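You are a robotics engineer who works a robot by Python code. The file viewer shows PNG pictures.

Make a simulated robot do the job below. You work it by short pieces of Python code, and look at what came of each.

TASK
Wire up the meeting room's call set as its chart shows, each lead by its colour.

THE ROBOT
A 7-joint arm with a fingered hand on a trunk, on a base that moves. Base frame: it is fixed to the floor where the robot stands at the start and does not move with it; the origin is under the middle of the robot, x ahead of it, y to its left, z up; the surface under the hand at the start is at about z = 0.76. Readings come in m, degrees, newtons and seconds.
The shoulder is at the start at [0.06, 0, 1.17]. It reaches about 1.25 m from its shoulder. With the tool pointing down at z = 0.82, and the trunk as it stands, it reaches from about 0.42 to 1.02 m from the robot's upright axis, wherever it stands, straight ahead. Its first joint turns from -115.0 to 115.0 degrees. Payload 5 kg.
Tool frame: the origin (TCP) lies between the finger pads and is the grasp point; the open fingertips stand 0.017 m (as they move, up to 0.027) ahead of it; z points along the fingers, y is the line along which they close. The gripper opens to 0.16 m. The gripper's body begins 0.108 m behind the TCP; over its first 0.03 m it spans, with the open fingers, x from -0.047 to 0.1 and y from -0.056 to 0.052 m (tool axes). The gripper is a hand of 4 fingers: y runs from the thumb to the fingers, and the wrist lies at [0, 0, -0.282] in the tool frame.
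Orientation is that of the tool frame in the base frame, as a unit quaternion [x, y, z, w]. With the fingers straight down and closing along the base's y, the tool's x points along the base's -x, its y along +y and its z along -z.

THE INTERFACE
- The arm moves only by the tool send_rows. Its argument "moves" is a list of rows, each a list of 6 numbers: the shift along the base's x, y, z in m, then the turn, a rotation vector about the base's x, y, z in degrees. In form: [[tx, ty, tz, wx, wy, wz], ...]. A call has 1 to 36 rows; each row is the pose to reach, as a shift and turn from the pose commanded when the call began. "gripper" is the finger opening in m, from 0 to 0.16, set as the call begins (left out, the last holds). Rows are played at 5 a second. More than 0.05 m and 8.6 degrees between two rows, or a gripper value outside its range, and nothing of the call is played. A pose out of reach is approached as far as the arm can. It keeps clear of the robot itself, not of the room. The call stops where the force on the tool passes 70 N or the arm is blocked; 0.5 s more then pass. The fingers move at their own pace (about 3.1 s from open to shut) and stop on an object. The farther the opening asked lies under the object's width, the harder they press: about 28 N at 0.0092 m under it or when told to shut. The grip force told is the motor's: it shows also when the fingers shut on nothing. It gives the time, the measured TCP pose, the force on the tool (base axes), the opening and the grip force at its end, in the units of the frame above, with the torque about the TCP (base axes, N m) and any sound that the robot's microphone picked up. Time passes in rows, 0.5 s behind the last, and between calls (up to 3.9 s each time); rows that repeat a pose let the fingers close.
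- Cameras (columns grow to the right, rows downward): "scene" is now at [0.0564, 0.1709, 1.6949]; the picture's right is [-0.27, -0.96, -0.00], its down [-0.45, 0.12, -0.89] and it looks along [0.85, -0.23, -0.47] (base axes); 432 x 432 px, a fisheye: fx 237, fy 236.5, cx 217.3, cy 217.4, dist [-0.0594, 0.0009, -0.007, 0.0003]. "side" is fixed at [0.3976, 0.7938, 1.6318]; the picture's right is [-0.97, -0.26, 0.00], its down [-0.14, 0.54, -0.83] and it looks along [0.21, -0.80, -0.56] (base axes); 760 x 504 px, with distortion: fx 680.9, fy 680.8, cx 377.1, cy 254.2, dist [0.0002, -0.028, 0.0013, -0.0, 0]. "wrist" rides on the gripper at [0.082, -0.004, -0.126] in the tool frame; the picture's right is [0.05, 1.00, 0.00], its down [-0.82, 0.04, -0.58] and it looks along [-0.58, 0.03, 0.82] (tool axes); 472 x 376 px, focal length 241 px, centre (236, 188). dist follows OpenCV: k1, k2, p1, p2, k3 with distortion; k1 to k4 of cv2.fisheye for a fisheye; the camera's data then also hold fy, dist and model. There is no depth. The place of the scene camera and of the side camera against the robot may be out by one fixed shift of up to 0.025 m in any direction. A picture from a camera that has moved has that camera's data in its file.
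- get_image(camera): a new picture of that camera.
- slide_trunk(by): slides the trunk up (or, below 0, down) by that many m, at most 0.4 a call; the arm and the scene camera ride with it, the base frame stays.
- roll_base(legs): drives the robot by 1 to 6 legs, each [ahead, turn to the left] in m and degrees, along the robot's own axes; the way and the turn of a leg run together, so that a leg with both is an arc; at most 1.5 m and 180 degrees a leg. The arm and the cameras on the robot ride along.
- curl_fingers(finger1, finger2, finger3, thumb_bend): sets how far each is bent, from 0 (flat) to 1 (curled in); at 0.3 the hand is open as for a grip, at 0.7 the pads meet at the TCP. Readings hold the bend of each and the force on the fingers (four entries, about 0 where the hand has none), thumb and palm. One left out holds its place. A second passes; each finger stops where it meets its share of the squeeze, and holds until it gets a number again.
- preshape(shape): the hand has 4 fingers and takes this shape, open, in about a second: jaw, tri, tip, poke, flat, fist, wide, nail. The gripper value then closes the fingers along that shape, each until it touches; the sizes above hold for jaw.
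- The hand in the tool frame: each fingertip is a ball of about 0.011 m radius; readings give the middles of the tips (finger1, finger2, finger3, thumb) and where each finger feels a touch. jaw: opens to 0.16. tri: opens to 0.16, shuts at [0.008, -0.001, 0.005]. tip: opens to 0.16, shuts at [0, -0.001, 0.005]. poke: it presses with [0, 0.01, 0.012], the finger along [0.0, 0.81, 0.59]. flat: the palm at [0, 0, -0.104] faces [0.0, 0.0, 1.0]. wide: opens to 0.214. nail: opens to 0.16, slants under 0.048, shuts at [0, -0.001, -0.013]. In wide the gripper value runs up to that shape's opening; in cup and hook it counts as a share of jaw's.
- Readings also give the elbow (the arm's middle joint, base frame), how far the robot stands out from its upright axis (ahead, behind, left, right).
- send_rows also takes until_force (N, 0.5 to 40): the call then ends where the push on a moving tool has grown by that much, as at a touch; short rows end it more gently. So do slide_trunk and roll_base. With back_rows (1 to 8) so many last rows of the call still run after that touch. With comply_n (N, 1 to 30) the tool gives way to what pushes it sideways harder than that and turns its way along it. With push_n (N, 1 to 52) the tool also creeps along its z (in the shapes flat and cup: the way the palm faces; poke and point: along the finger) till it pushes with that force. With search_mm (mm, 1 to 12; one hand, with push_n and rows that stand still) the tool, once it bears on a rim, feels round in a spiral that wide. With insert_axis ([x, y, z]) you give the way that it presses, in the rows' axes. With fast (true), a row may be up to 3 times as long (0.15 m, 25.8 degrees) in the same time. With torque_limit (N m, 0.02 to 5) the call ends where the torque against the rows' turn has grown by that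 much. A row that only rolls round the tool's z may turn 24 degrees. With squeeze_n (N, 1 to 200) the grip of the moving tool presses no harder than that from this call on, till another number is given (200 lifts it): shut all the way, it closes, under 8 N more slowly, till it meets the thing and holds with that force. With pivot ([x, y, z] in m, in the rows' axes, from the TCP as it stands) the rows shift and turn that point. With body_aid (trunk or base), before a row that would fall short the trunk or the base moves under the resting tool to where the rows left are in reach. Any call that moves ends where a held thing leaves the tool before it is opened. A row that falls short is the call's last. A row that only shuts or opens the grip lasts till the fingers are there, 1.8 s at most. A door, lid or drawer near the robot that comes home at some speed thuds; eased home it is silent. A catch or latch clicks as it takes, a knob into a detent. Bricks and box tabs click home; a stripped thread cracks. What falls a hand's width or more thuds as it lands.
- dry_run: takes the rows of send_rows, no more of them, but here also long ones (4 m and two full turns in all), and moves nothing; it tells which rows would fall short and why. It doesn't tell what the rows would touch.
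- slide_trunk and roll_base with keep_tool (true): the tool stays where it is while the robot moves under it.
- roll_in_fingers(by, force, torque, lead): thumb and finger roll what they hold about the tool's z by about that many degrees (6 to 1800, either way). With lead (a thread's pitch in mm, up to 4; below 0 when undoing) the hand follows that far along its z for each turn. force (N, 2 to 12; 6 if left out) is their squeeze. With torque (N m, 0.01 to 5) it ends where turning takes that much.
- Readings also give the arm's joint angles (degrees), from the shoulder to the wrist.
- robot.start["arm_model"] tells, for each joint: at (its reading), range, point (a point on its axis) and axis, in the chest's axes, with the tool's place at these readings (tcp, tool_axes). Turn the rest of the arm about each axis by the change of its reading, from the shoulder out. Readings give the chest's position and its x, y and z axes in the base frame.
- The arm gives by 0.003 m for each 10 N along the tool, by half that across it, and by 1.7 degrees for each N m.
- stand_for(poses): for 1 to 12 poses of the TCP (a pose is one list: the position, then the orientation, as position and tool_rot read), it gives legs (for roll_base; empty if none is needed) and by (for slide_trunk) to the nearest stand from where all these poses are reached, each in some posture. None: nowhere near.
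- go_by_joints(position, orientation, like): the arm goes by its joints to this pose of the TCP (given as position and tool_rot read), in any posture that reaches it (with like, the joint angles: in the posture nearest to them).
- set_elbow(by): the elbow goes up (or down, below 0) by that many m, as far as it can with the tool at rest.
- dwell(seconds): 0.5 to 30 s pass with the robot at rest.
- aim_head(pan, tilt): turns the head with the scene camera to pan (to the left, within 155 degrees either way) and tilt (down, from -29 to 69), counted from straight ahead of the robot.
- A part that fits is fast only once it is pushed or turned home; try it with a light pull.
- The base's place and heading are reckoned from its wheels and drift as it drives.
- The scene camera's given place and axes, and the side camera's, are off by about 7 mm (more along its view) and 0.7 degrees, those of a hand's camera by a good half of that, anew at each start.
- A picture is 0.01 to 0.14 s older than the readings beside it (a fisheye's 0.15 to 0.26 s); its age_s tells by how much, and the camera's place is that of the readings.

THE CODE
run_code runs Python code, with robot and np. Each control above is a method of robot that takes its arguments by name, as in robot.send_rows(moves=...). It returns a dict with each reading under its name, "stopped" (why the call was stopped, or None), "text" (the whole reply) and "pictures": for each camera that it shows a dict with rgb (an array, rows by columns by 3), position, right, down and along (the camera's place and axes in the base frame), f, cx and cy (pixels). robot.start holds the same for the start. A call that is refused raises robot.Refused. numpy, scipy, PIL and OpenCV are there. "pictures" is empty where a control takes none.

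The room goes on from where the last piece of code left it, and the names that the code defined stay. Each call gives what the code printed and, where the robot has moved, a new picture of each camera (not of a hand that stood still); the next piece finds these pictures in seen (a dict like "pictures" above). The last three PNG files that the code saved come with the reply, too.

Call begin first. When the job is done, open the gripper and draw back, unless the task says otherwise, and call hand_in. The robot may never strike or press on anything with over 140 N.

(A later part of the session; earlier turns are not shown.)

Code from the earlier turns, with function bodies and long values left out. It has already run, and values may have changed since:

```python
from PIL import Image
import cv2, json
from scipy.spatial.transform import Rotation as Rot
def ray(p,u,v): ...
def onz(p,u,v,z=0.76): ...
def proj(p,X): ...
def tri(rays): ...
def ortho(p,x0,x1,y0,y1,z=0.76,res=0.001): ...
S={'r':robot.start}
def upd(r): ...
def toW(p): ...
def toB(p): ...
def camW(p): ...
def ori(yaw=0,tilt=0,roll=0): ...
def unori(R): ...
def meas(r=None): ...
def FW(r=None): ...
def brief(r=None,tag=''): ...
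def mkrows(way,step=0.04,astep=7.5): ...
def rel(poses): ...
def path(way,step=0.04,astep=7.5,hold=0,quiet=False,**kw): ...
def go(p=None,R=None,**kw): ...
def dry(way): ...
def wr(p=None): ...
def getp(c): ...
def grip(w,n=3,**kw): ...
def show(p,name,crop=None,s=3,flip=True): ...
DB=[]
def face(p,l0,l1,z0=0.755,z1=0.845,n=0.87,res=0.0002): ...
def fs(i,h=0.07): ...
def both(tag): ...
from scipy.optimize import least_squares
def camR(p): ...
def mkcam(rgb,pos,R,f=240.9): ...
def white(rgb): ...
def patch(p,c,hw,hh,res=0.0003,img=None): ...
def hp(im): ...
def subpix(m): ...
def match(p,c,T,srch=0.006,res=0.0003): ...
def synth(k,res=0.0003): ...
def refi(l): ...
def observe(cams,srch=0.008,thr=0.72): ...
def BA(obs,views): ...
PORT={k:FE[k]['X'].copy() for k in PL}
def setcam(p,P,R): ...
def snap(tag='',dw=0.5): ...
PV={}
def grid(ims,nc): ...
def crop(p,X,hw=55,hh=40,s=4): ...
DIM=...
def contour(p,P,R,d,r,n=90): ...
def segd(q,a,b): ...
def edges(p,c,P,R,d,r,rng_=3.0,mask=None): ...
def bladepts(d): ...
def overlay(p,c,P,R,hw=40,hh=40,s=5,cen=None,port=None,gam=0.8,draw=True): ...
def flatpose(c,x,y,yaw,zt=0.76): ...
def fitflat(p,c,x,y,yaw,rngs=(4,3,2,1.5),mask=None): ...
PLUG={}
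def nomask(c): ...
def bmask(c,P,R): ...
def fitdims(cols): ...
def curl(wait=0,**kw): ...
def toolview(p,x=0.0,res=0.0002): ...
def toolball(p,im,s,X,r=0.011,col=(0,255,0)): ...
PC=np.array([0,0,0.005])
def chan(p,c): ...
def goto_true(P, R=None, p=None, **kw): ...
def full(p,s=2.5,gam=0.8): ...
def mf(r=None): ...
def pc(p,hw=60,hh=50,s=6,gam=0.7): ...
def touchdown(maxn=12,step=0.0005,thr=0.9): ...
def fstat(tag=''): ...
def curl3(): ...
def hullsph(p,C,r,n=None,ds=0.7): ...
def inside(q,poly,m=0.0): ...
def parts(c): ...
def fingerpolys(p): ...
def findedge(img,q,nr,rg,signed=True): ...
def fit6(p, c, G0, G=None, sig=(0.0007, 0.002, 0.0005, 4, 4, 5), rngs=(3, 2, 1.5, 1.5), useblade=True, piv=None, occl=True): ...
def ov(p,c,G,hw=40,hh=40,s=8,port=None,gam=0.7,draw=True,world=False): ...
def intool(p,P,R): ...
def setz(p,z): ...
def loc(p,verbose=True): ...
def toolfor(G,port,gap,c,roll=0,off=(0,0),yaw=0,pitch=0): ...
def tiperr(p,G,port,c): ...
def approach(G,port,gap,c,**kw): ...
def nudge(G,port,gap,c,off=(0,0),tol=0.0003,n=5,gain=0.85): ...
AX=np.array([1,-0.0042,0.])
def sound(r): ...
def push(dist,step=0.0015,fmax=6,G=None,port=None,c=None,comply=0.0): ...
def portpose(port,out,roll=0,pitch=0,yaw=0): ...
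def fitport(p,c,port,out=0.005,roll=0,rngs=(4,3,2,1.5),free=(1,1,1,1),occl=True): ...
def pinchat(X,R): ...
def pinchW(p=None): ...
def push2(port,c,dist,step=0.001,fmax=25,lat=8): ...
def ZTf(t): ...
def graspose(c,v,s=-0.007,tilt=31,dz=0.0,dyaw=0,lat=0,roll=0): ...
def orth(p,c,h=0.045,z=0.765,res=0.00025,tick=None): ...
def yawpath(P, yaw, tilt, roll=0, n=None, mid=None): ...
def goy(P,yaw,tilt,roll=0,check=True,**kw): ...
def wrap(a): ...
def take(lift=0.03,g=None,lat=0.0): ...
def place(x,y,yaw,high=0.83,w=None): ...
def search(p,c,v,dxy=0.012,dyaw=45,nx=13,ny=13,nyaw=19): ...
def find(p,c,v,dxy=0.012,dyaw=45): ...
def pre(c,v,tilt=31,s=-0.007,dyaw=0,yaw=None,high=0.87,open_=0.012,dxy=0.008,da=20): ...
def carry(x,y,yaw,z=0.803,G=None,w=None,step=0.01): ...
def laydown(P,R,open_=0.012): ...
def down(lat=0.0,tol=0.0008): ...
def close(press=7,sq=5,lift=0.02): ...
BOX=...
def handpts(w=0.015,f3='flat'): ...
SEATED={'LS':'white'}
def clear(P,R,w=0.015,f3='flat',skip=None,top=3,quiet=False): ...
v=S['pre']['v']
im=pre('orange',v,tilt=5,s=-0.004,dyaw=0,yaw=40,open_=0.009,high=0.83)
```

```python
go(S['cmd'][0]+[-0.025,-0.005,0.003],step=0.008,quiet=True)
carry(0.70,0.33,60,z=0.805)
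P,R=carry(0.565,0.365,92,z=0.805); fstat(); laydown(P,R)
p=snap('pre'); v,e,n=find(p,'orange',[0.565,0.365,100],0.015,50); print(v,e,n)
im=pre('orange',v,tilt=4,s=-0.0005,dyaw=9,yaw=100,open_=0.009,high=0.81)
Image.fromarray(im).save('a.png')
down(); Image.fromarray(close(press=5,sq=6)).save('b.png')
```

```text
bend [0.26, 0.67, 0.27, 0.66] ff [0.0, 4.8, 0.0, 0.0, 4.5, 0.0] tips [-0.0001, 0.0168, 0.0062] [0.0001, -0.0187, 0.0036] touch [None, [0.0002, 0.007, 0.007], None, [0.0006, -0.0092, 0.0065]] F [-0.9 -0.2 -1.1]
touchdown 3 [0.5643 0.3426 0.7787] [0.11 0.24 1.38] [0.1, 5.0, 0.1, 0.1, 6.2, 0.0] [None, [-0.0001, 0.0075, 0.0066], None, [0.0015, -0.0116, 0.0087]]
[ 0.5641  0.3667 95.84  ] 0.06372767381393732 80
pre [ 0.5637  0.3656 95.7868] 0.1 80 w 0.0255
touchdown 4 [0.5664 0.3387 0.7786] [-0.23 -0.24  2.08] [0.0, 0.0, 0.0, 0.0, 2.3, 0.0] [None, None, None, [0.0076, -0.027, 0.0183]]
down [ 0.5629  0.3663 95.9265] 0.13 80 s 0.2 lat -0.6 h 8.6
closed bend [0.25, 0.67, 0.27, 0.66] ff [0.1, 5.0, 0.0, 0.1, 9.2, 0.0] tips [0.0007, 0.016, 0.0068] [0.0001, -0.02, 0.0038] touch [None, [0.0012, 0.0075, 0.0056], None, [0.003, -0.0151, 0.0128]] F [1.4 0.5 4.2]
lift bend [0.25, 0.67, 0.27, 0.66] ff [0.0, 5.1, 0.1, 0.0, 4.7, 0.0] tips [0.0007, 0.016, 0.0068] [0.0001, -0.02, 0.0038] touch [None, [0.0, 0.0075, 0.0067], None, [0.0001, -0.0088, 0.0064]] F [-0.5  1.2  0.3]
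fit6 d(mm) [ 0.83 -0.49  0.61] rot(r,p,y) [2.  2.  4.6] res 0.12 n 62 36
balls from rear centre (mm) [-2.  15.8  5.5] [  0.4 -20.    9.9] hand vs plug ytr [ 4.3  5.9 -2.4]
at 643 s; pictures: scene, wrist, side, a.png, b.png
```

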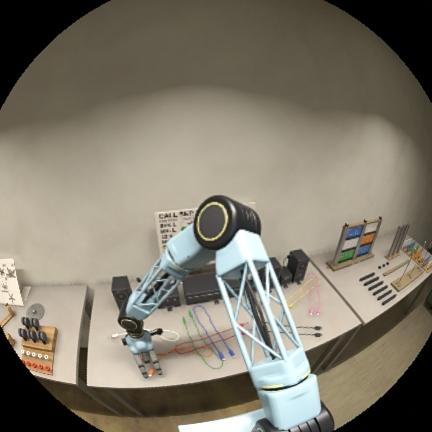

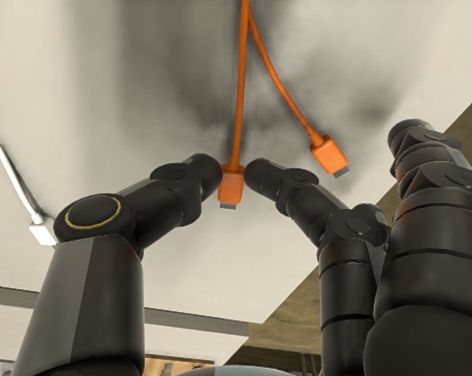

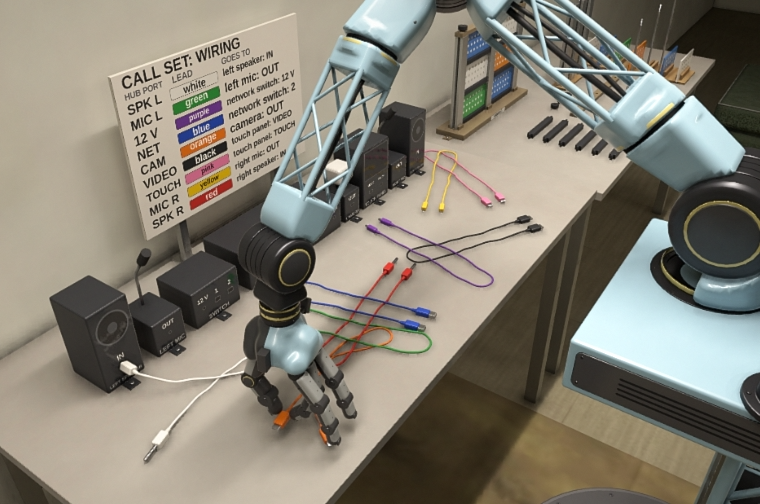

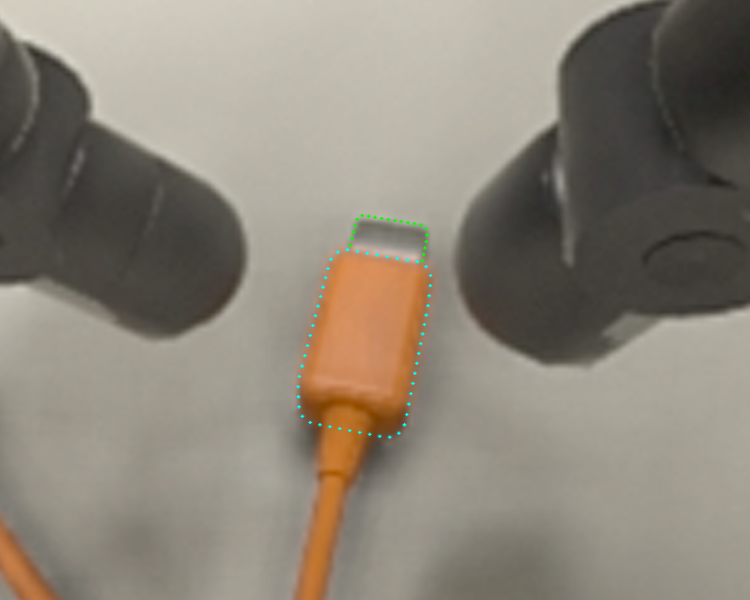

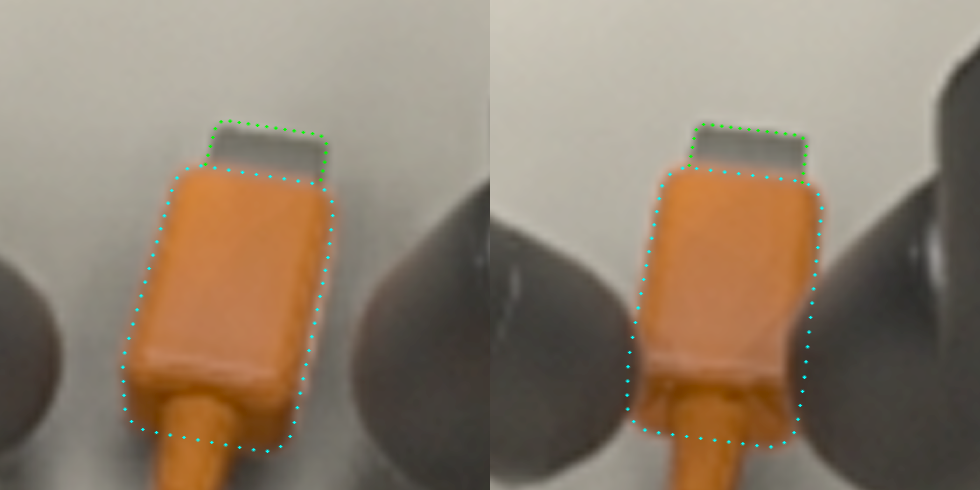

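```python
h=S['hold']; p=h['p1']; G=h['G']; c='orange'
def mark(im,p,cen,X,hw,hh,s,col):
    u,v=proj(p,cen)[0]
    for x in np.round((np.array([u+hw,v+hh])-proj(p,X))*s*16).astype(int): cv2.circle(im,(int(x[0]),int(x[1])),24,col,-1,cv2.LINE_AA,4)
P,R=p['pose']; Pp=P+R.apply(G[0]); Rp=R*G[1]; cen=Pp-Rp.apply([.006,0,0])
im=ov(p,c,G,55,45,9)
for t,r in((p['tips'][1],.0105),(p['tips'][3],.0125)):
    C=P+R.apply(np.array(t)*[0,1,1]); mark(im,p,cen,[C],55,45,9,(255,0,0)); mark(im,p,cen,hullsph(p,C[None],r,30)[2],55,45,9,(255,0,0))
mark(im,p,cen,Pp+Rp.apply([[-.028,.0085,.006],[-.028,-.0085,.006]]),55,45,9,(255,255,0))
Image.fromarray(im).save('a.png')
# blade size from the table pictures
def fitblade(c,items):
    d=DIM[c]; x=np.array([d[3],d[4]])
    for it in range(4):
        data=[]
        for p,(P,R) in items:
            body,blade,_=parts(c); B=hullsph(p,P+R.apply(body[0]),body[1]); L=hullsph(p,P+R.apply(blade[0]),blade[1],ds=0.7); ok=~inside(L[0],B[0],1.5)
            e,gm=findedge(p['rgb'].astype(np.float32).mean(2),L[0],L[1],2,False); ok&=gm>10
            data.append((p,P,R,e[ok],L[1][ok],R.inv().apply(L[2][ok]-P)))
        def f(z): return np.concatenate([((proj(p,P+R.apply(Xl*[z[0]/d[3],z[1]/d[4],z[1]/d[4] if d[6] else 1]))-e)*nr).sum(1) for p,P,R,e,nr,Xl in data])
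        s=least_squares(f,[d[3],d[4]],loss='cauchy',f_scale=0.4,x_scale=0.001); d[3],d[4]=s.x
        if d[6]: d[5]=d[4]
    print(c,'blade',s.x*1000,np.median(abs(s.fun)).round(2),len(s.fun))
its=[]
for q in DB[-30:]:
    if q['tag'] in('pre2','down') and abs(q['pose'][0][1]-0.34)<0.02 and q['pose'][0][0]<0.6:
        v,e,n=fitflat(q,c,0.563,0.366,96); its.append((q,flatpose(c,*v)))
fitblade(c,its)
for k in ('pink','black','yellow','red','purple'):
    its=[(q,flatpose(k,*fitflat(q,k,*PLUG[k][j],mask=bmask(k,*flatpose(k,*PLUG[k][j])))[0])) for q in PV[k] for j in(0,1)]
    fitblade(k,its)
```

```text
orange blade [ 8.6649 12.1337] 0.15 70
pink blade [ 9.4289 11.7934] 0.54 158
black blade [ 8.1499 14.5748] 0.58 195
yellow blade [13.7135  1.3819] 0.35 221
red blade [29.7333  6.0607] 0.32 450
purple blade [8.6986 5.3874] 0.11 37
at 643 s; pictures: a.png
```

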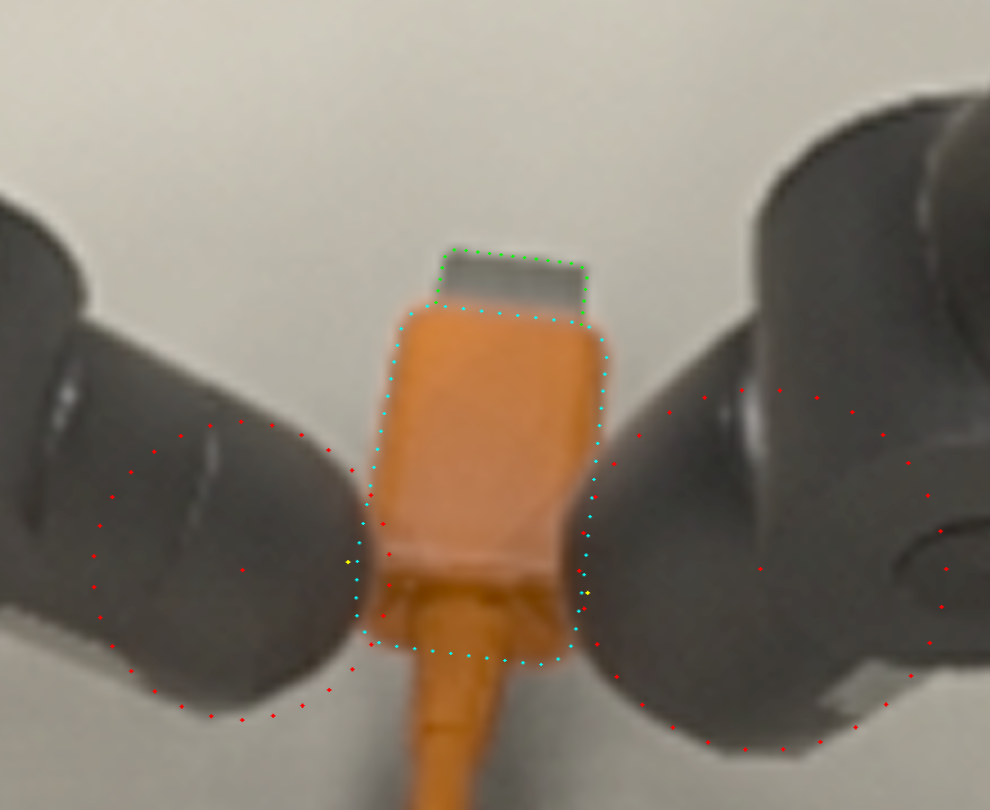

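```python
DIM['orange'][3:5]=[.0087,.012]; DIM['pink'][3:5]=[.0087,.012]; DIM['black'][3:5]=[.0085,.014]; DIM['purple'][3:6]=[.0088,.0055,.0055]
for k in('yellow','green'): DIM[k][3:6]=[.0138,.0035,.0035]
for k in('red','white'): DIM[k][3:6]=[.0298,.0063,.0063]
P,R=carry(0.565,0.365,96,z=0.80,G=S['hold']['G']); laydown(P,R)
p=snap('pre'); v,e,n=find(p,'orange',[0.565,0.365,96],0.01,30); print(v,e,n)
im=pre('orange',v,tilt=4,s=0.0015,dyaw=15,yaw=110,open_=0.009,high=0.81)
down(lat=0.001); Image.fromarray(close(press=4,sq=6)).save('b.png')
```

```text
touchdown 1 [0.5673 0.3359 0.7808] [ 0.24 -0.01  1.16] [1.3, 4.8, 0.0, 0.1, 4.4, 0.1] [[0.0313, 0.0981, 0.0126], [0.0005, 0.0079, 0.0073], None, [-0.0001, -0.009, 0.0069]]
[ 0.5647  0.3637 99.4083] 0.11123116153497754 80
pre [ 0.5639  0.3645 99.5812] 0.17 80 w 0.0254
touchdown 4 [0.5678 0.3346 0.7805] [0.25 0.07 2.54] [0.0, 0.1, 0.0, 0.0, 2.6, 0.0] [None, None, None, [0.008, -0.0278, 0.0192]]
down [ 0.5638  0.3648 99.9178] 0.13 80 s 2.1 lat 1.3 h 8.6
closed bend [0.2, 0.7, 0.2, 0.67] ff [0.0, 3.1, 0.0, 0.0, 5.0, 0.0] tips [-0.0006, 0.0117, 0.0056] [-0.0001, -0.0177, 0.0039] touch [None, [-0.0018, 0.0067, 0.0098], None, [-0.0004, -0.012, 0.0105]] F [1.3 0.1 3.6]
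 t 670.6 stop stopped in row 7: the held thing left the tool; the commanded pose is now the measured one p [0.5684 0.3352 0.7838] ytr [114.7   3.7   0.2] F [ 0.1 -1.1  1.8] M [ 0.04  0.   -0.03] w 0.0002 gf 3.1
lift bend [0.02, 0.7, 0.03, 0.7] ff [0.0, 2.4, 0.0, 0.0, 1.7, 0.0] tips [0.0003, 0.0089, 0.0069] [-0.0002, -0.0136, 0.0037] touch [None, [-0.0021, 0.0033, 0.0118], None, [-0.0049, -0.005, 0.0087]] F [ 0.1 -1.1  1.8]
NOT HELD
at 671 s; pictures: scene, wrist, side, b.png
```

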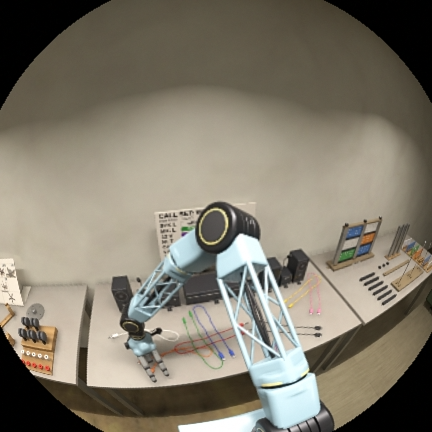

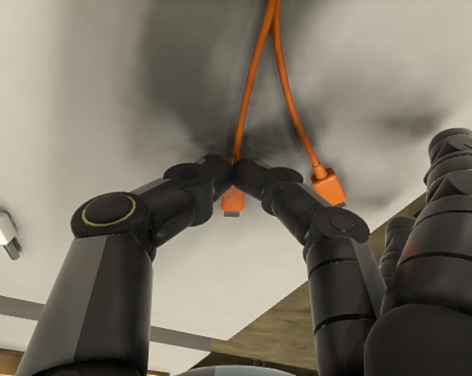

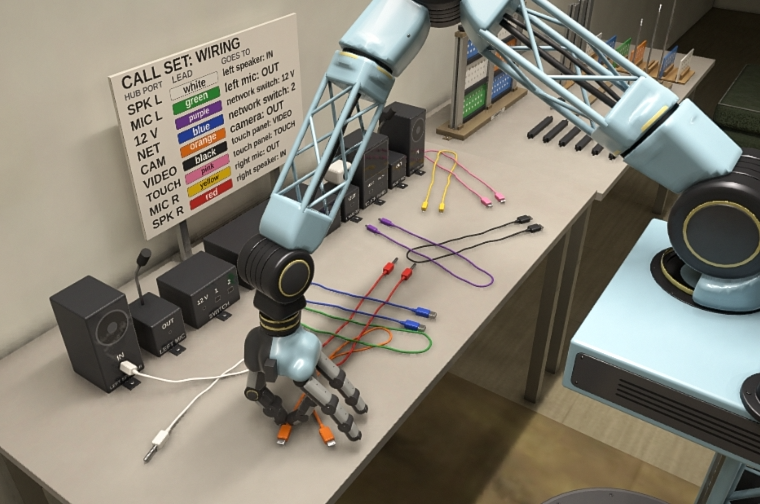

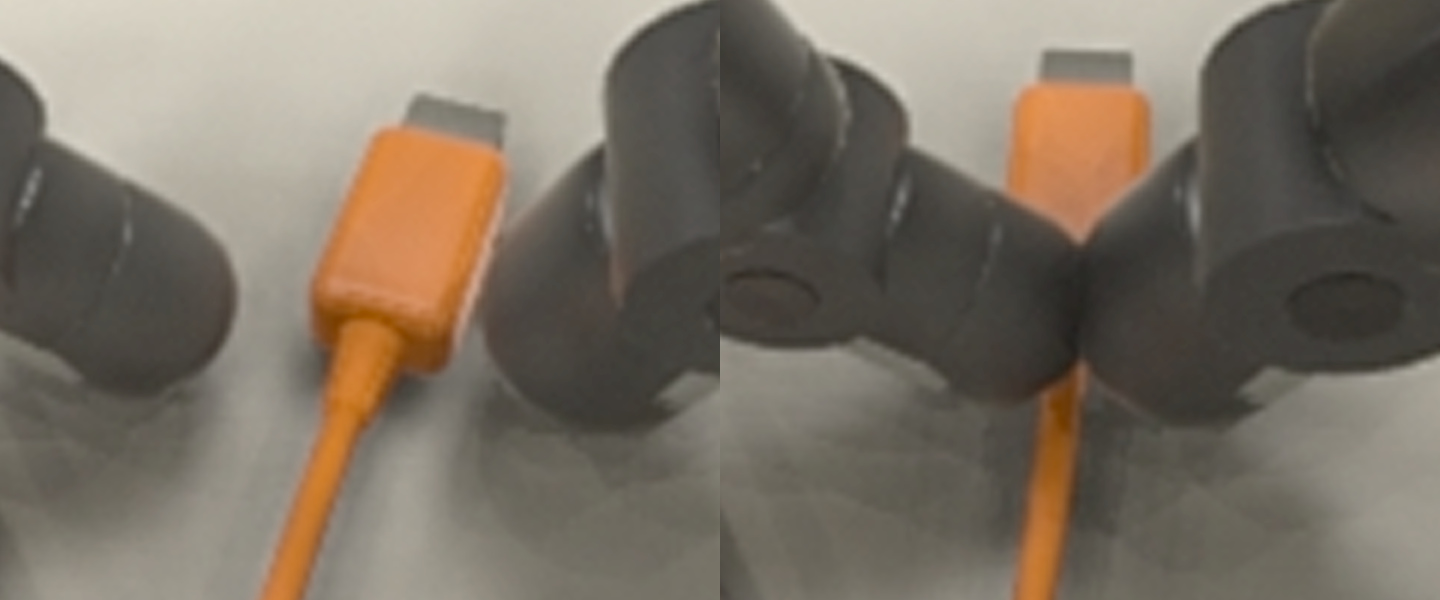

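```python
grip(0.025,2); go(S['cmd'][0]+[0,0,0.04],quiet=True)
im=pre('green',[0.777,0.1366,6.8],tilt=6,s=-0.003,dyaw=4,yaw=10,open_=0.009,high=0.86)
v=S['pre']['v']; clear(*graspose('green',v,-0.003,6,dyaw=4),0.02)
Image.fromarray(im).save('a.png')
down(lat=0.0005); Image.fromarray(close(press=4,sq=6)).save('b.png')
```

```text
pre [0.7797 0.1355 4.3257] 0.17 79 w 0.0187
clearance mm [('SW:f3b', np.float64(84.2)), ('HUB:th', np.float64(88.4)), ('LM:f3', np.float64(91.3))]
touchdown 4 [0.7553 0.1363 0.7806] [-0.05  0.01  1.27] [0.0, 0.0, 0.0, 0.0, 1.2, 0.1] [None, None, None, [0.0081, -0.0252, 0.0191]]
down [0.7807 0.1353 3.2096] 0.32 67 s -3.1 lat 2.0 h 9.0
touchdown 2 [0.7556 0.1348 0.7789] [-0.14 -0.2   2.13] [0.1, 0.0, 0.0, 0.0, 3.4, 0.0] [None, None, None, [0.008, -0.0255, 0.0191]]
down [0.7801 0.1354 2.3283] 0.33 77 s -3.1 lat -0.3 h 9.0
closed bend [0.23, 0.69, 0.27, 0.67] ff [0.0, 3.7, 0.0, 0.0, 7.5, 0.0] tips [0.0011, 0.0144, 0.0054] [-0.0005, -0.0169, 0.003] touch [None, [0.0013, 0.0049, 0.006], None, [0.0039, -0.0128, 0.0121]] F [-0.5 -0.6  4.9]
lift bend [0.23, 0.69, 0.27, 0.67] ff [0.1, 3.1, 0.0, 0.1, 2.9, 0.0] tips [0.0011, 0.0144, 0.0054] [-0.0005, -0.0169, 0.003] touch [None, [0.0012, 0.0043, 0.0075], None, [0.0008, -0.0071, 0.0071]] F [-0.7  1.3  0.6]
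fit6 d(mm) [0.3  0.19 0.28] rot(r,p,y) [-3.6 -0.2  3.2] res 0.18 n 41 30
balls from rear centre (mm) [ 2.1 13.9  9.1] [  3.3 -17.5   9.7] hand vs plug ytr [2.6 5.8 3.2]
at 705 s; pictures: scene, wrist, side, a.png, b.png
```

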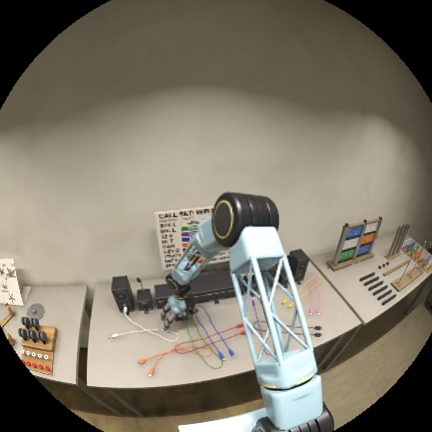

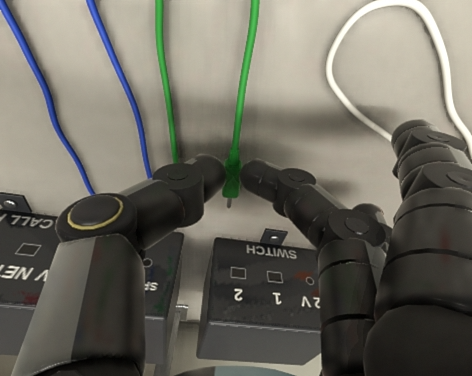

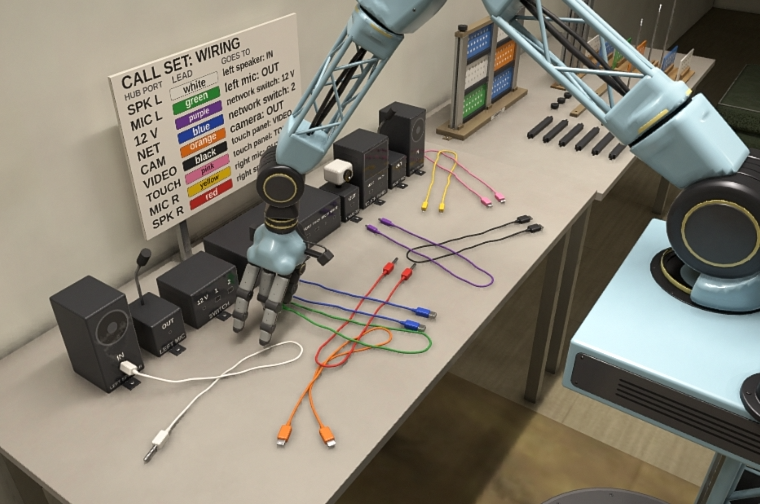

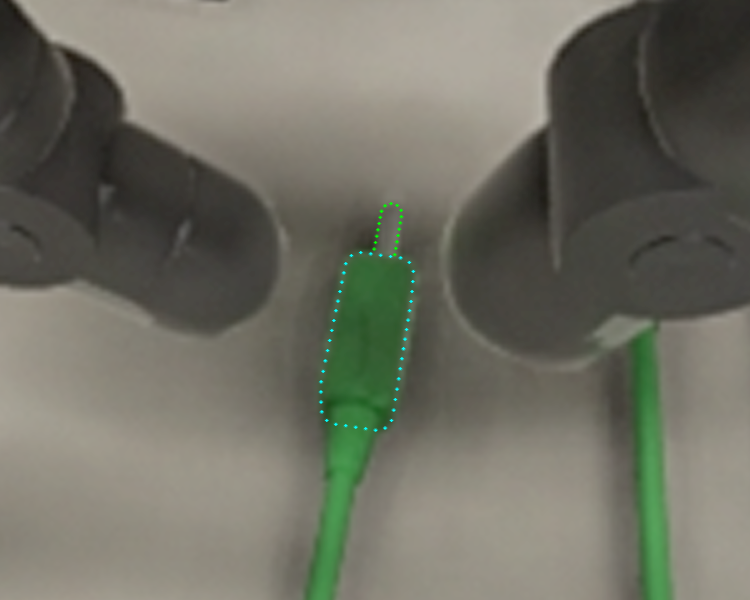

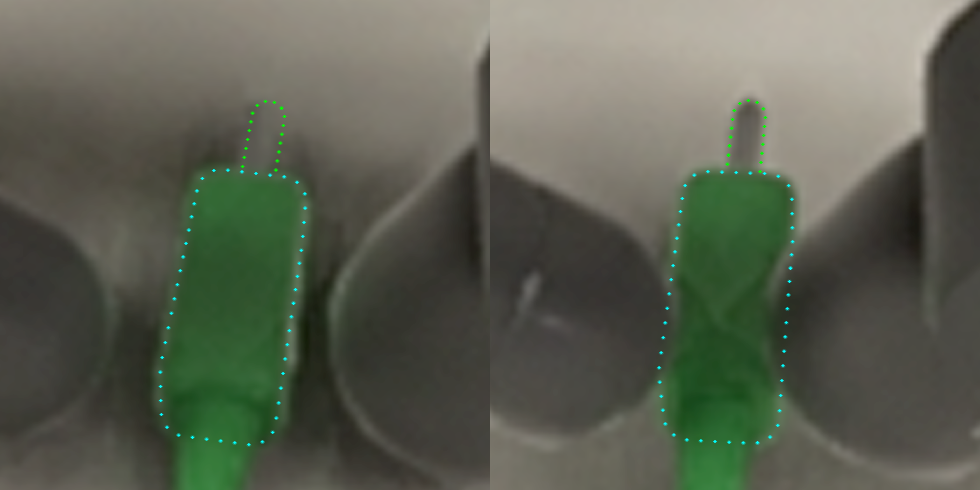

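```python
def flat13():
    curl(0,finger1=0.0,finger3=0.0)
    if max(S['r']['bend'][0],S['r']['bend'][2])>0.03: curl(0,finger1=0.0,finger3=0.0)
    fstat('flat')
_handpts=handpts
def handpts(w=0.015,f3='flat'):
    H=_handpts(w,f3)
    return H if f3=='loose' else [h for h in H if not h[0].endswith('b')]
flat13()
h=S['hold']; c='green'; G=h['G']; port='LM'
for yaw,pitch,roll in((0,0,0),(2,0,0),(3,0,0),(2,0,15),(2,0,30)):
    print(yaw,pitch,roll,end=' '); clear(*toolfor(G,port,-0.007,c,roll=roll,yaw=yaw,pitch=pitch),0.009)
def tocarry(G,port,gap,c,z=None,via=None,step=0.012,**kw):
    P,R=toolfor(G,port,gap,c,**kw); a=unori(R); z=max(z or 0.83,P[2])
    r=go(np.r_[S['cmd'][0][:2],max(z,S['cmd'][0][2])],step=0.008,quiet=True)
    ty=a[0]+360*np.round((0-a[0])/360)
    pts=[np.r_[v_[:2],v_[2] if len(v_)>2 else z] for v_ in (via or [])]+[np.r_[P[:2],z]]
    y0=S['yaw']; a0=unori(S['cmd'][1])
    for i,q in enumerate(pts):
        if r['stopped']: raise Exception(r['stopped'])
        t=(i+1)/len(pts); r=goy(q,y0+(ty-y0)*t,a0[1]+(a[1]-a0[1])*t,a0[2]+(a[2]-a0[2])*t,step=step,astep=3.5,quiet=True)
    if r['stopped']: raise Exception(r['stopped'])
    r=go(P,R,step=0.008,hold=1,quiet=True); fstat('carried')
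    p=snap('hold'); loc(p); h=S['hold']; h['G']=fit6(p,c,h['G0'],h['G']); tiperr(p,h['G'],port,c); return p
p=tocarry(G,port,0.07,c,yaw=2.5)
Image.fromarray(ov(p,c,h['G'],35,40,8)).save('a.png')
```

```text
flat bend [0.07, 0.69, 0.1, 0.67] ff [0.1, 3.1, 0.0, 0.0, 2.9, 0.0] tips [0.0011, 0.0144, 0.0054] [-0.0005, -0.0169, 0.003] touch [None, [0.0004, 0.0043, 0.0067], None, [0.0005, -0.0072, 0.0076]] F [-0.1  0.3 -0. ]
0 0 0 clearance mm [('LS:f3', np.float64(-2.7)), ('LMhead:palm', np.float64(5.0)), ('LM:th', np.float64(17.5))]
2 0 0 clearance mm [('LS:f3', np.float64(0.9)), ('LMhead:palm', np.float64(4.6)), ('LM:th', np.float64(16.4))]
3 0 0 clearance mm [('LS:f3', np.float64(2.2)), ('LMhead:palm', np.float64(4.4)), ('LM:th', np.float64(15.8))]
2 0 15 clearance mm [('LS:f3', np.float64(0.3)), ('LMhead:palm', np.float64(6.2)), ('SW:th', np.float64(13.3))]
2 0 30 clearance mm [('LS:f3', np.float64(0.1)), ('LMhead:f3', np.float64(6.8)), ('SW:th', np.float64(12.9))]
carried bend [0.06, 0.69, 0.09, 0.67] ff [0.0, 2.6, 0.0, 0.1, 2.7, 0.0] tips [0.0011, 0.0144, 0.0054] [-0.0005, -0.0169, 0.003] touch [None, [-0.0003, 0.0051, 0.007], None, [-0.0002, -0.0069, 0.007]] F [-0.6 -0.1 -0.1]
loc 3 shift [ 0.03  0.23 -0.04] res 0.04 ['L_LM', 'N1_-1', 'N1_1']
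fit6 d(mm) [-0.07 -0.01  0.03] rot(r,p,y) [-2.9 -0.6  4.9] res 0.1 n 40 30
tip-port mm [-71.71   0.26  -2.08] ypr [4.3 0.7 0.3]
at 712 s; pictures: scene, wrist, side, a.png
```

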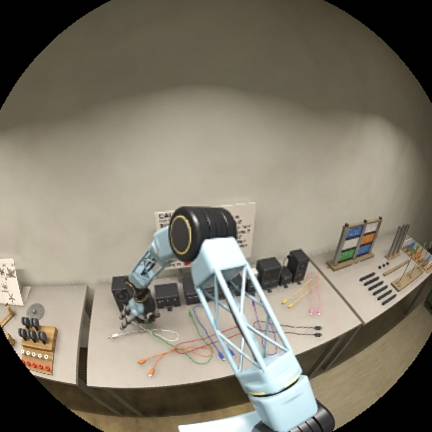

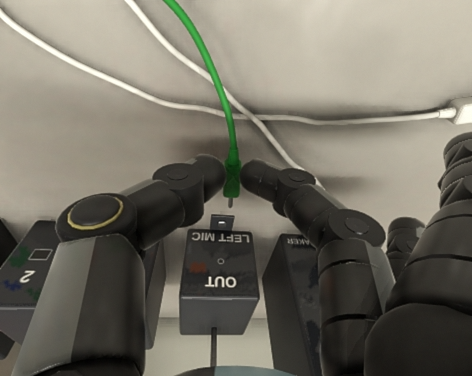

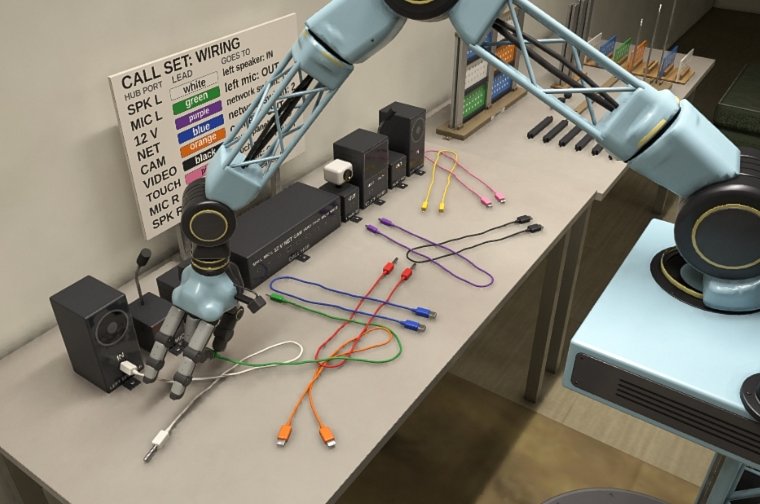

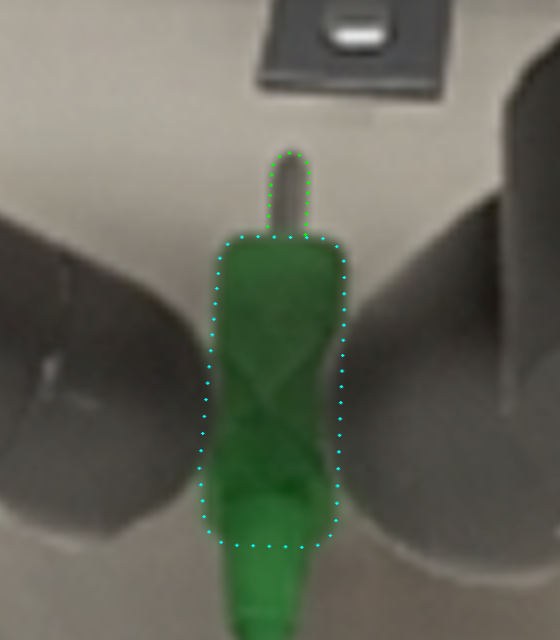

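```python
print('mic head',tri([ray(PV['white'][1],166,297),ray(camW(P_side0:=robot.start['pictures']['side']),143,256)]))
flat13()
def trans(G,port,gap,c,off=(0,0)):
    p=DB[-1]; P=p['pose'][0]+p['pose'][1].apply(G[0]); R=p['pose'][1]*G[1]
    e=P+R.apply([DIM[c][3],0,0])-PORT[port]-[-gap,off[0],off[1]]
    go(S['cmd'][0]-e,step=0.008,hold=1,quiet=True); p=snap('app'); loc(p,False); tiperr(p,G,port,c); return p
G=h['G']
pA=trans(G,port,0.015,c); G2=fit6(pA,c,h['G0'],G)
pB=trans(G,port,0.004,c); pC=nudge(G,port,0.002,c,n=3); clear(pC['pose'][0]+AX*0.009,pC['pose'][1],0.009)
Image.fromarray(grid([ov(x,c,G,25,40,9,port=port,draw=d,gam=0.55) for x,d in((pA,1),(pC,1),(pC,0))],3)).save('a.png')
```

```text
mic head (array([0.9268, 0.2977, 0.9403]), [0.010096202189963406, 0.010096202189963209])
flat bend [0.02, 0.69, 0.02, 0.67] ff [0.1, 2.8, 0.0, 0.0, 2.7, 0.1] tips [0.0011, 0.0144, 0.0054] [-0.0005, -0.0169, 0.003] touch [None, [-0.0006, 0.0058, 0.0078], None, [0.0, -0.0071, 0.0076]] F [ 0.1 -0.2 -0.2]
tip-port mm [-13.88   0.47   0.76] ypr [4.2 0.6 0.3]
fit6 d(mm) [-0.06 -0.26  0.22] rot(r,p,y) [-3.6  0.8  6.5] res 0.25 n 31 15
tip-port mm [-4.08 -0.05 -0.32] ypr [4.3 0.6 0.4]
tip-port mm [-2.37 -0.19 -0.52] ypr [4.2 0.5 0.4]
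tip-port mm [-1.32 -0.25  0.51] ypr [4.2 0.7 0.3]
tip-port mm [-2.22  0.12  0.26] ypr [4.3 0.6 0.3]
clearance mm [('LS:f3', np.float64(1.8)), ('LMhead:palm', np.float64(4.5)), ('LM:th', np.float64(15.8))]
at 721 s; pictures: scene, wrist, side, a.png
```

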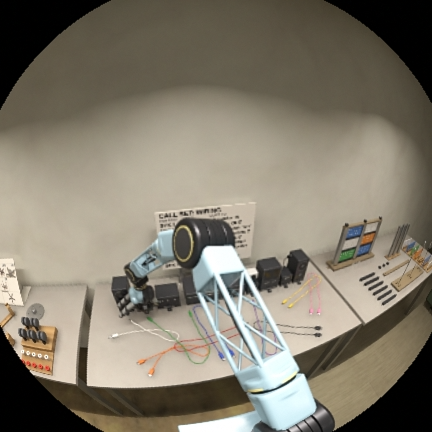

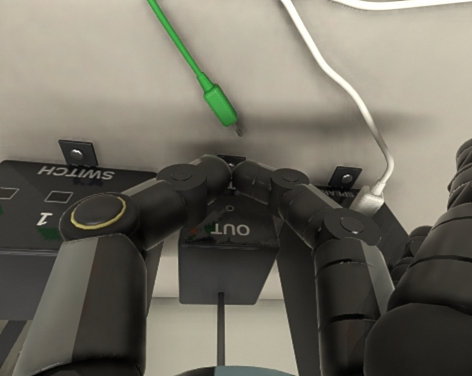

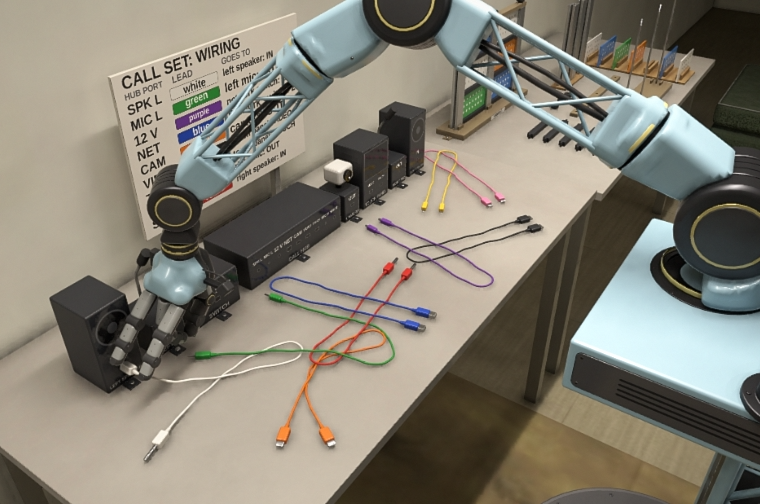

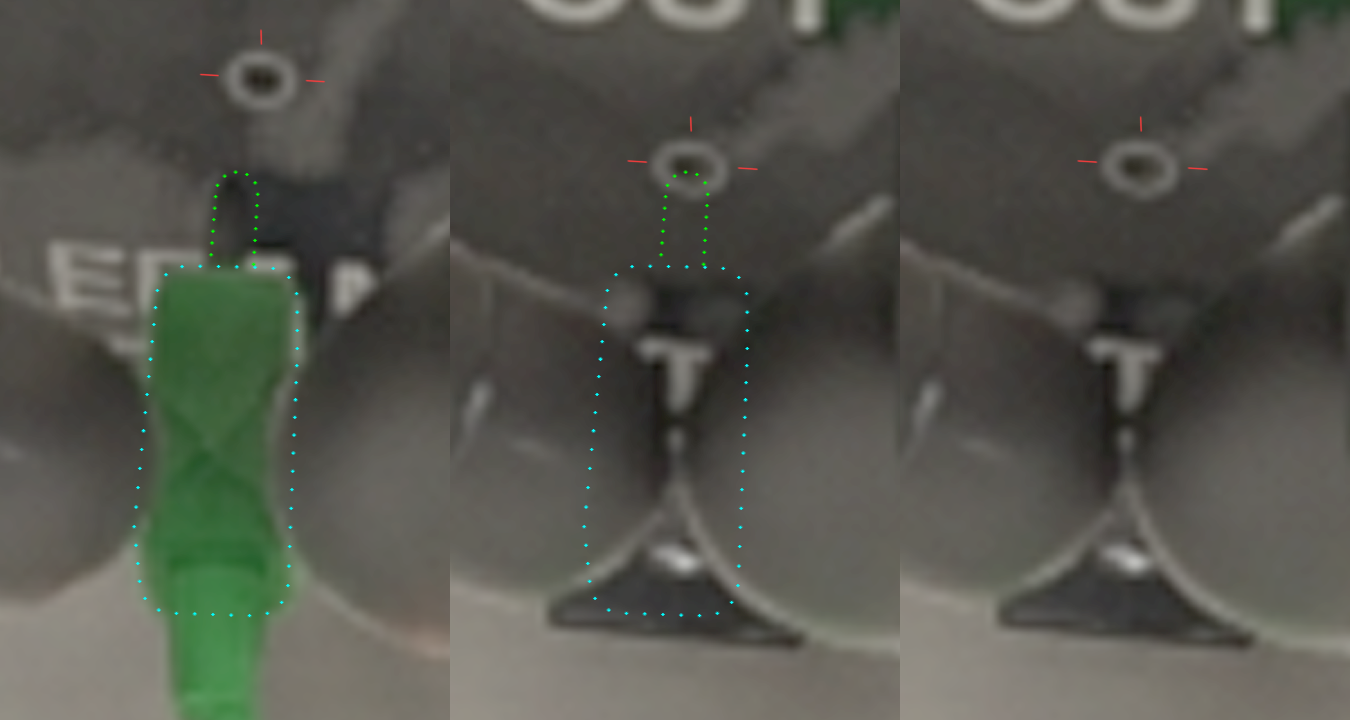

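```python
BOX['LMhead']=(.300,.328,.96,.02); BOX['RMhead']=(-.470,-.442,.96,.02)
v,e,n=find(pC,'green',onz(pC,226,118,0.766)[:2].tolist()+[22],0.008,25); print(v,e,n)
go(S['cmd'][0]+[-0.05,0,0.02],step=0.01,quiet=True); go(S['cmd'][0]+[-0.02,0,0.03],step=0.01,quiet=True)
upd(robot.preshape(shape='nail')); grip(0.021,10,squeeze_n=200); fstat()
p=snap('nail'); Image.fromarray(toolview(p,0.012)).save('a.png'); GREEN1=v
```

```text
[ 0.8124  0.3095 39.5447] 0.185276133946152 79
 bend [0.01, 0.7, 0.01, 0.55] ff [0.1, 0.1, 0.0, 0.0, 0.0, 0.1] tips [-0.0003, 0.0211, -0.0122] [-0.0001, -0.0222, -0.0138] touch None F [ 0.  -0.  -0.1]
at 730 s; pictures: scene, wrist, side, a.png
```

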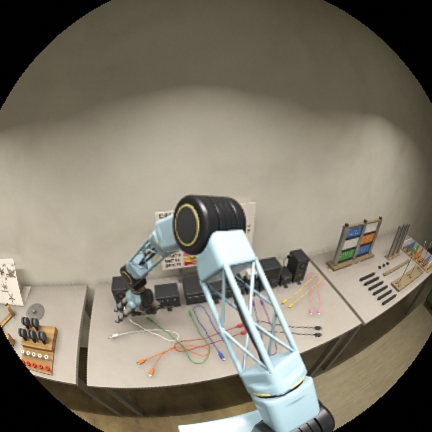

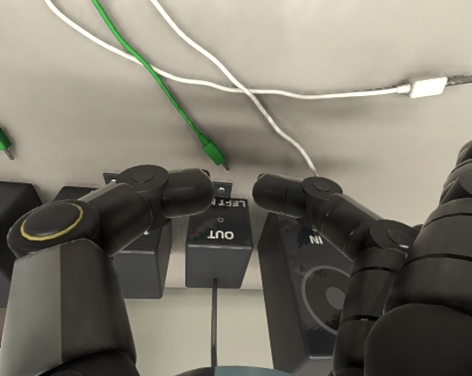

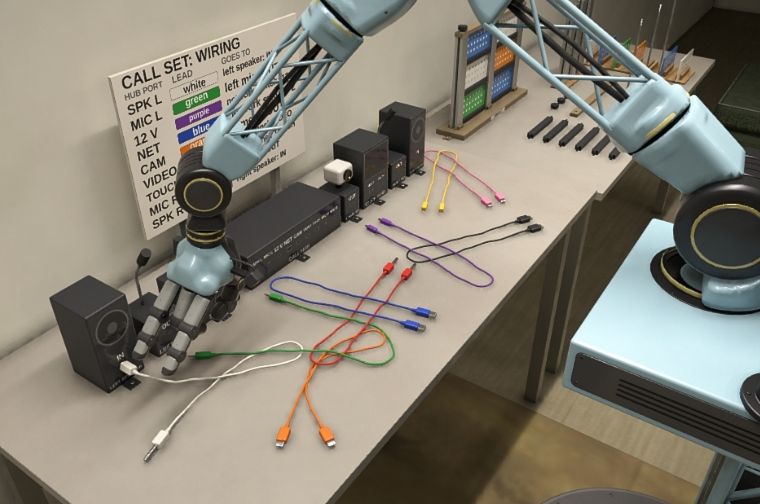

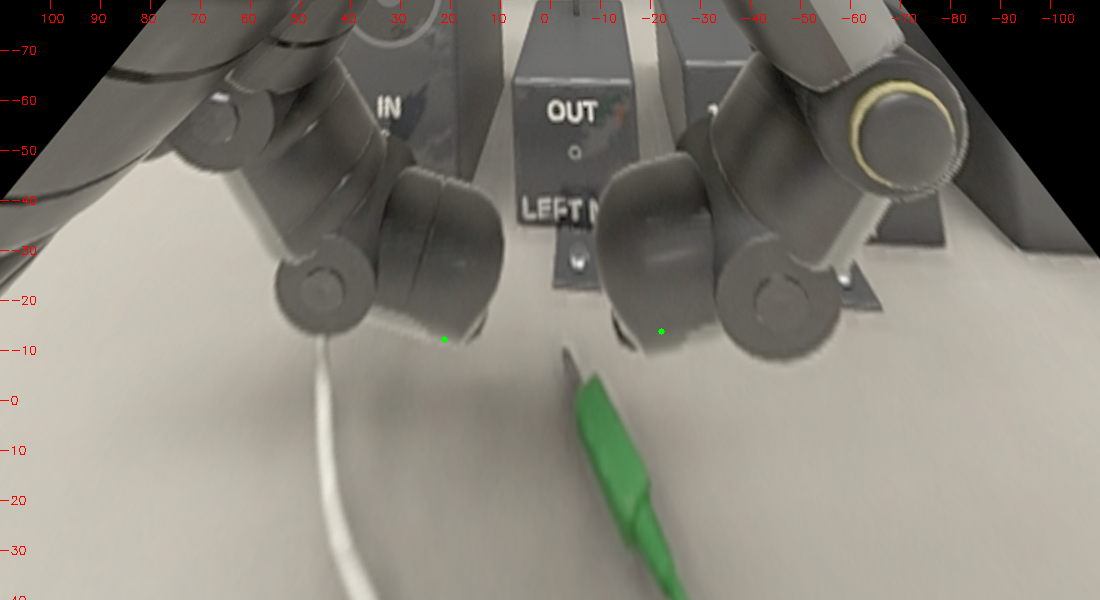

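```python
def setshape(sh,w=0.022):
    global PC
    S['shape']=sh; PC=np.array([0,0,0.005 if sh=='tip' else -0.013])
    if w is not None: upd(robot.preshape(shape=sh)); grip(w,2); grip(w,2)
setshape('nail',None)
ZN=0.7605
def ZTf(t):
    t=np.radians(t)
    if S['shape']=='tip': return 0.76+0.0195*np.cos(t)+0.008*np.sin(t)-0.0003
    return ZN+0.008*np.sin(t)
def handpts(w=0.015,f3='flat'):
    H=_handpts(w,f3)
    if f3!='loose': H=[h for h in H if not h[0].endswith('b')]
    if S['shape']=='nail':
        H=[h for h in H if h[0] not in('f2','th')]; y2=w/2+.0105; yt=-w/2-.012
        ch={'f2':[((0,y2,-.012),.0105),((0,y2+.024,-.022),.012),((0,y2+.045,-.055),.0135),((0,.04,-.105),.014)],'th':[((0,yt,-.0138),.0125),((0,yt-.0225,-.0225),.0145),((0,yt-.0445,-.058),.0185),((0,-.035,-.115),.019)]}
        for nm,L in ch.items():
            for (a,ra),(b,rb) in zip(L[:-1],L[1:]):
                for t in np.linspace(0,1,7): H.append((nm,np.array(a)*(1-t)+np.array(b)*t,ra*(1-t)+rb*t))
    return H
def fingerpolys(p):
    P,R=p['pose']; f=np.array(p['tips'][1]); t=np.array(p['tips'][3]); f[0]=t[0]=0
    a,b=([0,0.0185,-0.021],[0,-0.009,-0.0226]) if f[2]>-0.003 else ([0,.024,-.01],[0,-.0225,-.009])
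    return [hullsph(p,P+R.apply([f,f+a]),0.0108,40)[0],hullsph(p,P+R.apply([t,t+b]),np.array([0.0128,0.0135]),40)[0]]
def graspose(c,v,s=-0.007,tilt=31,dz=0.0,dyaw=0,lat=0,roll=None):
    roll=S.get('roll',0) if roll is None else roll
    R=ori(v[2]+dyaw,tilt,roll); d=Rot.from_euler('z',v[2],degrees=True).apply([-DIM[c][0]-s,lat,0])
    P=np.array([v[0]+d[0],v[1]+d[1],0])-R.apply(PC); P[2]=ZTf(tilt)+dz+0.018*abs(np.sin(np.radians(roll))); return P,R
def pre(c,v,tilt=31,s=-0.007,dyaw=0,yaw=None,high=0.87,open_=0.012,dxy=0.008,da=20,roll=0):
    v=np.array(v,float); S['roll']=roll
    if yaw is not None: v[2]+=360*np.round((yaw-(v[2]+dyaw))/360)
    P,R=graspose(c,v,s,tilt,0.03,dyaw)
    if np.linalg.norm(P[:2]-S['cmd'][0][:2])>0.02 or (R*S['cmd'][1].inv()).magnitude()>0.25:
        if S['cmd'][0][2]<high-0.005: go(np.r_[S['cmd'][0][:2],high],step=0.02,quiet=True)
        goy(np.r_[P[:2],high],v[2]+dyaw,tilt,roll,quiet=True,gripper=DIM[c][1]+open_)
    else: grip(DIM[c][1]+open_,2)
    go(P,R,step=0.02,hold=1,quiet=True); S['yaw']=v[2]+dyaw
    p=snap('pre'); v2,e,n=find(p,c,v,dxy,da); print('pre',v2,round(e,2),n,'w',p['w'])
    S['pre']=dict(c=c,v=v2,tilt=tilt,s=s,dyaw=dyaw,p=p); clear(*graspose(c,v2,s,tilt,0,dyaw),DIM[c][1]+open_,top=2)
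    return ov(p,c,flatpose(c,*v2),75,60,5,world=True)
for t in (6,12): clear(*graspose('green',GREEN1,-0.005,t,roll=3),0.022)
im=pre('green',GREEN1,tilt=12,s=-0.005,dyaw=0,yaw=40,open_=0.011,high=0.83,roll=3)
v=S['pre']['v']; P,R=graspose('green',v,-0.005,12,0.006); goto_true(P,R,step=0.006,hold=3)
touchdown(20,0.0006); pa=snap('down')
Image.fromarray(np.hstack([im,ov(pa,'green',flatpose('green',*v),75,60,5,world=True)])).save('a.png')
```

```text
clearance mm [('SW:th', np.float64(11.2)), ('LM:th', np.float64(30.5)), ('LMhead:palm', np.float64(39.2))]
clearance mm [('SW:th', np.float64(14.8)), ('LM:th', np.float64(32.9)), ('LMhead:palm', np.float64(51.0))]
pre [ 0.8122  0.3096 39.6226] 0.23 80 w 0.0218
clearance mm [('SW:th', np.float64(14.9)), ('LM:th', np.float64(33.0))]
 t 735.0 stop None p [0.7973 0.2987 0.7673] ytr [39.5 12.2  3.2] F [-0.5 -0.4  0.2] M [ 0.03 -0.01  0.02] w 0.0218 gf 0.0
touchdown 13 [0.7969 0.2989 0.7603] [ 0.28 -0.6   1.85] [0.0, 0.0, 0.1, 0.0, 2.7, 0.1] [None, None, None, [0.0078, -0.0208, -0.0021]]
at 751 s; pictures: scene, wrist, side, a.png
```

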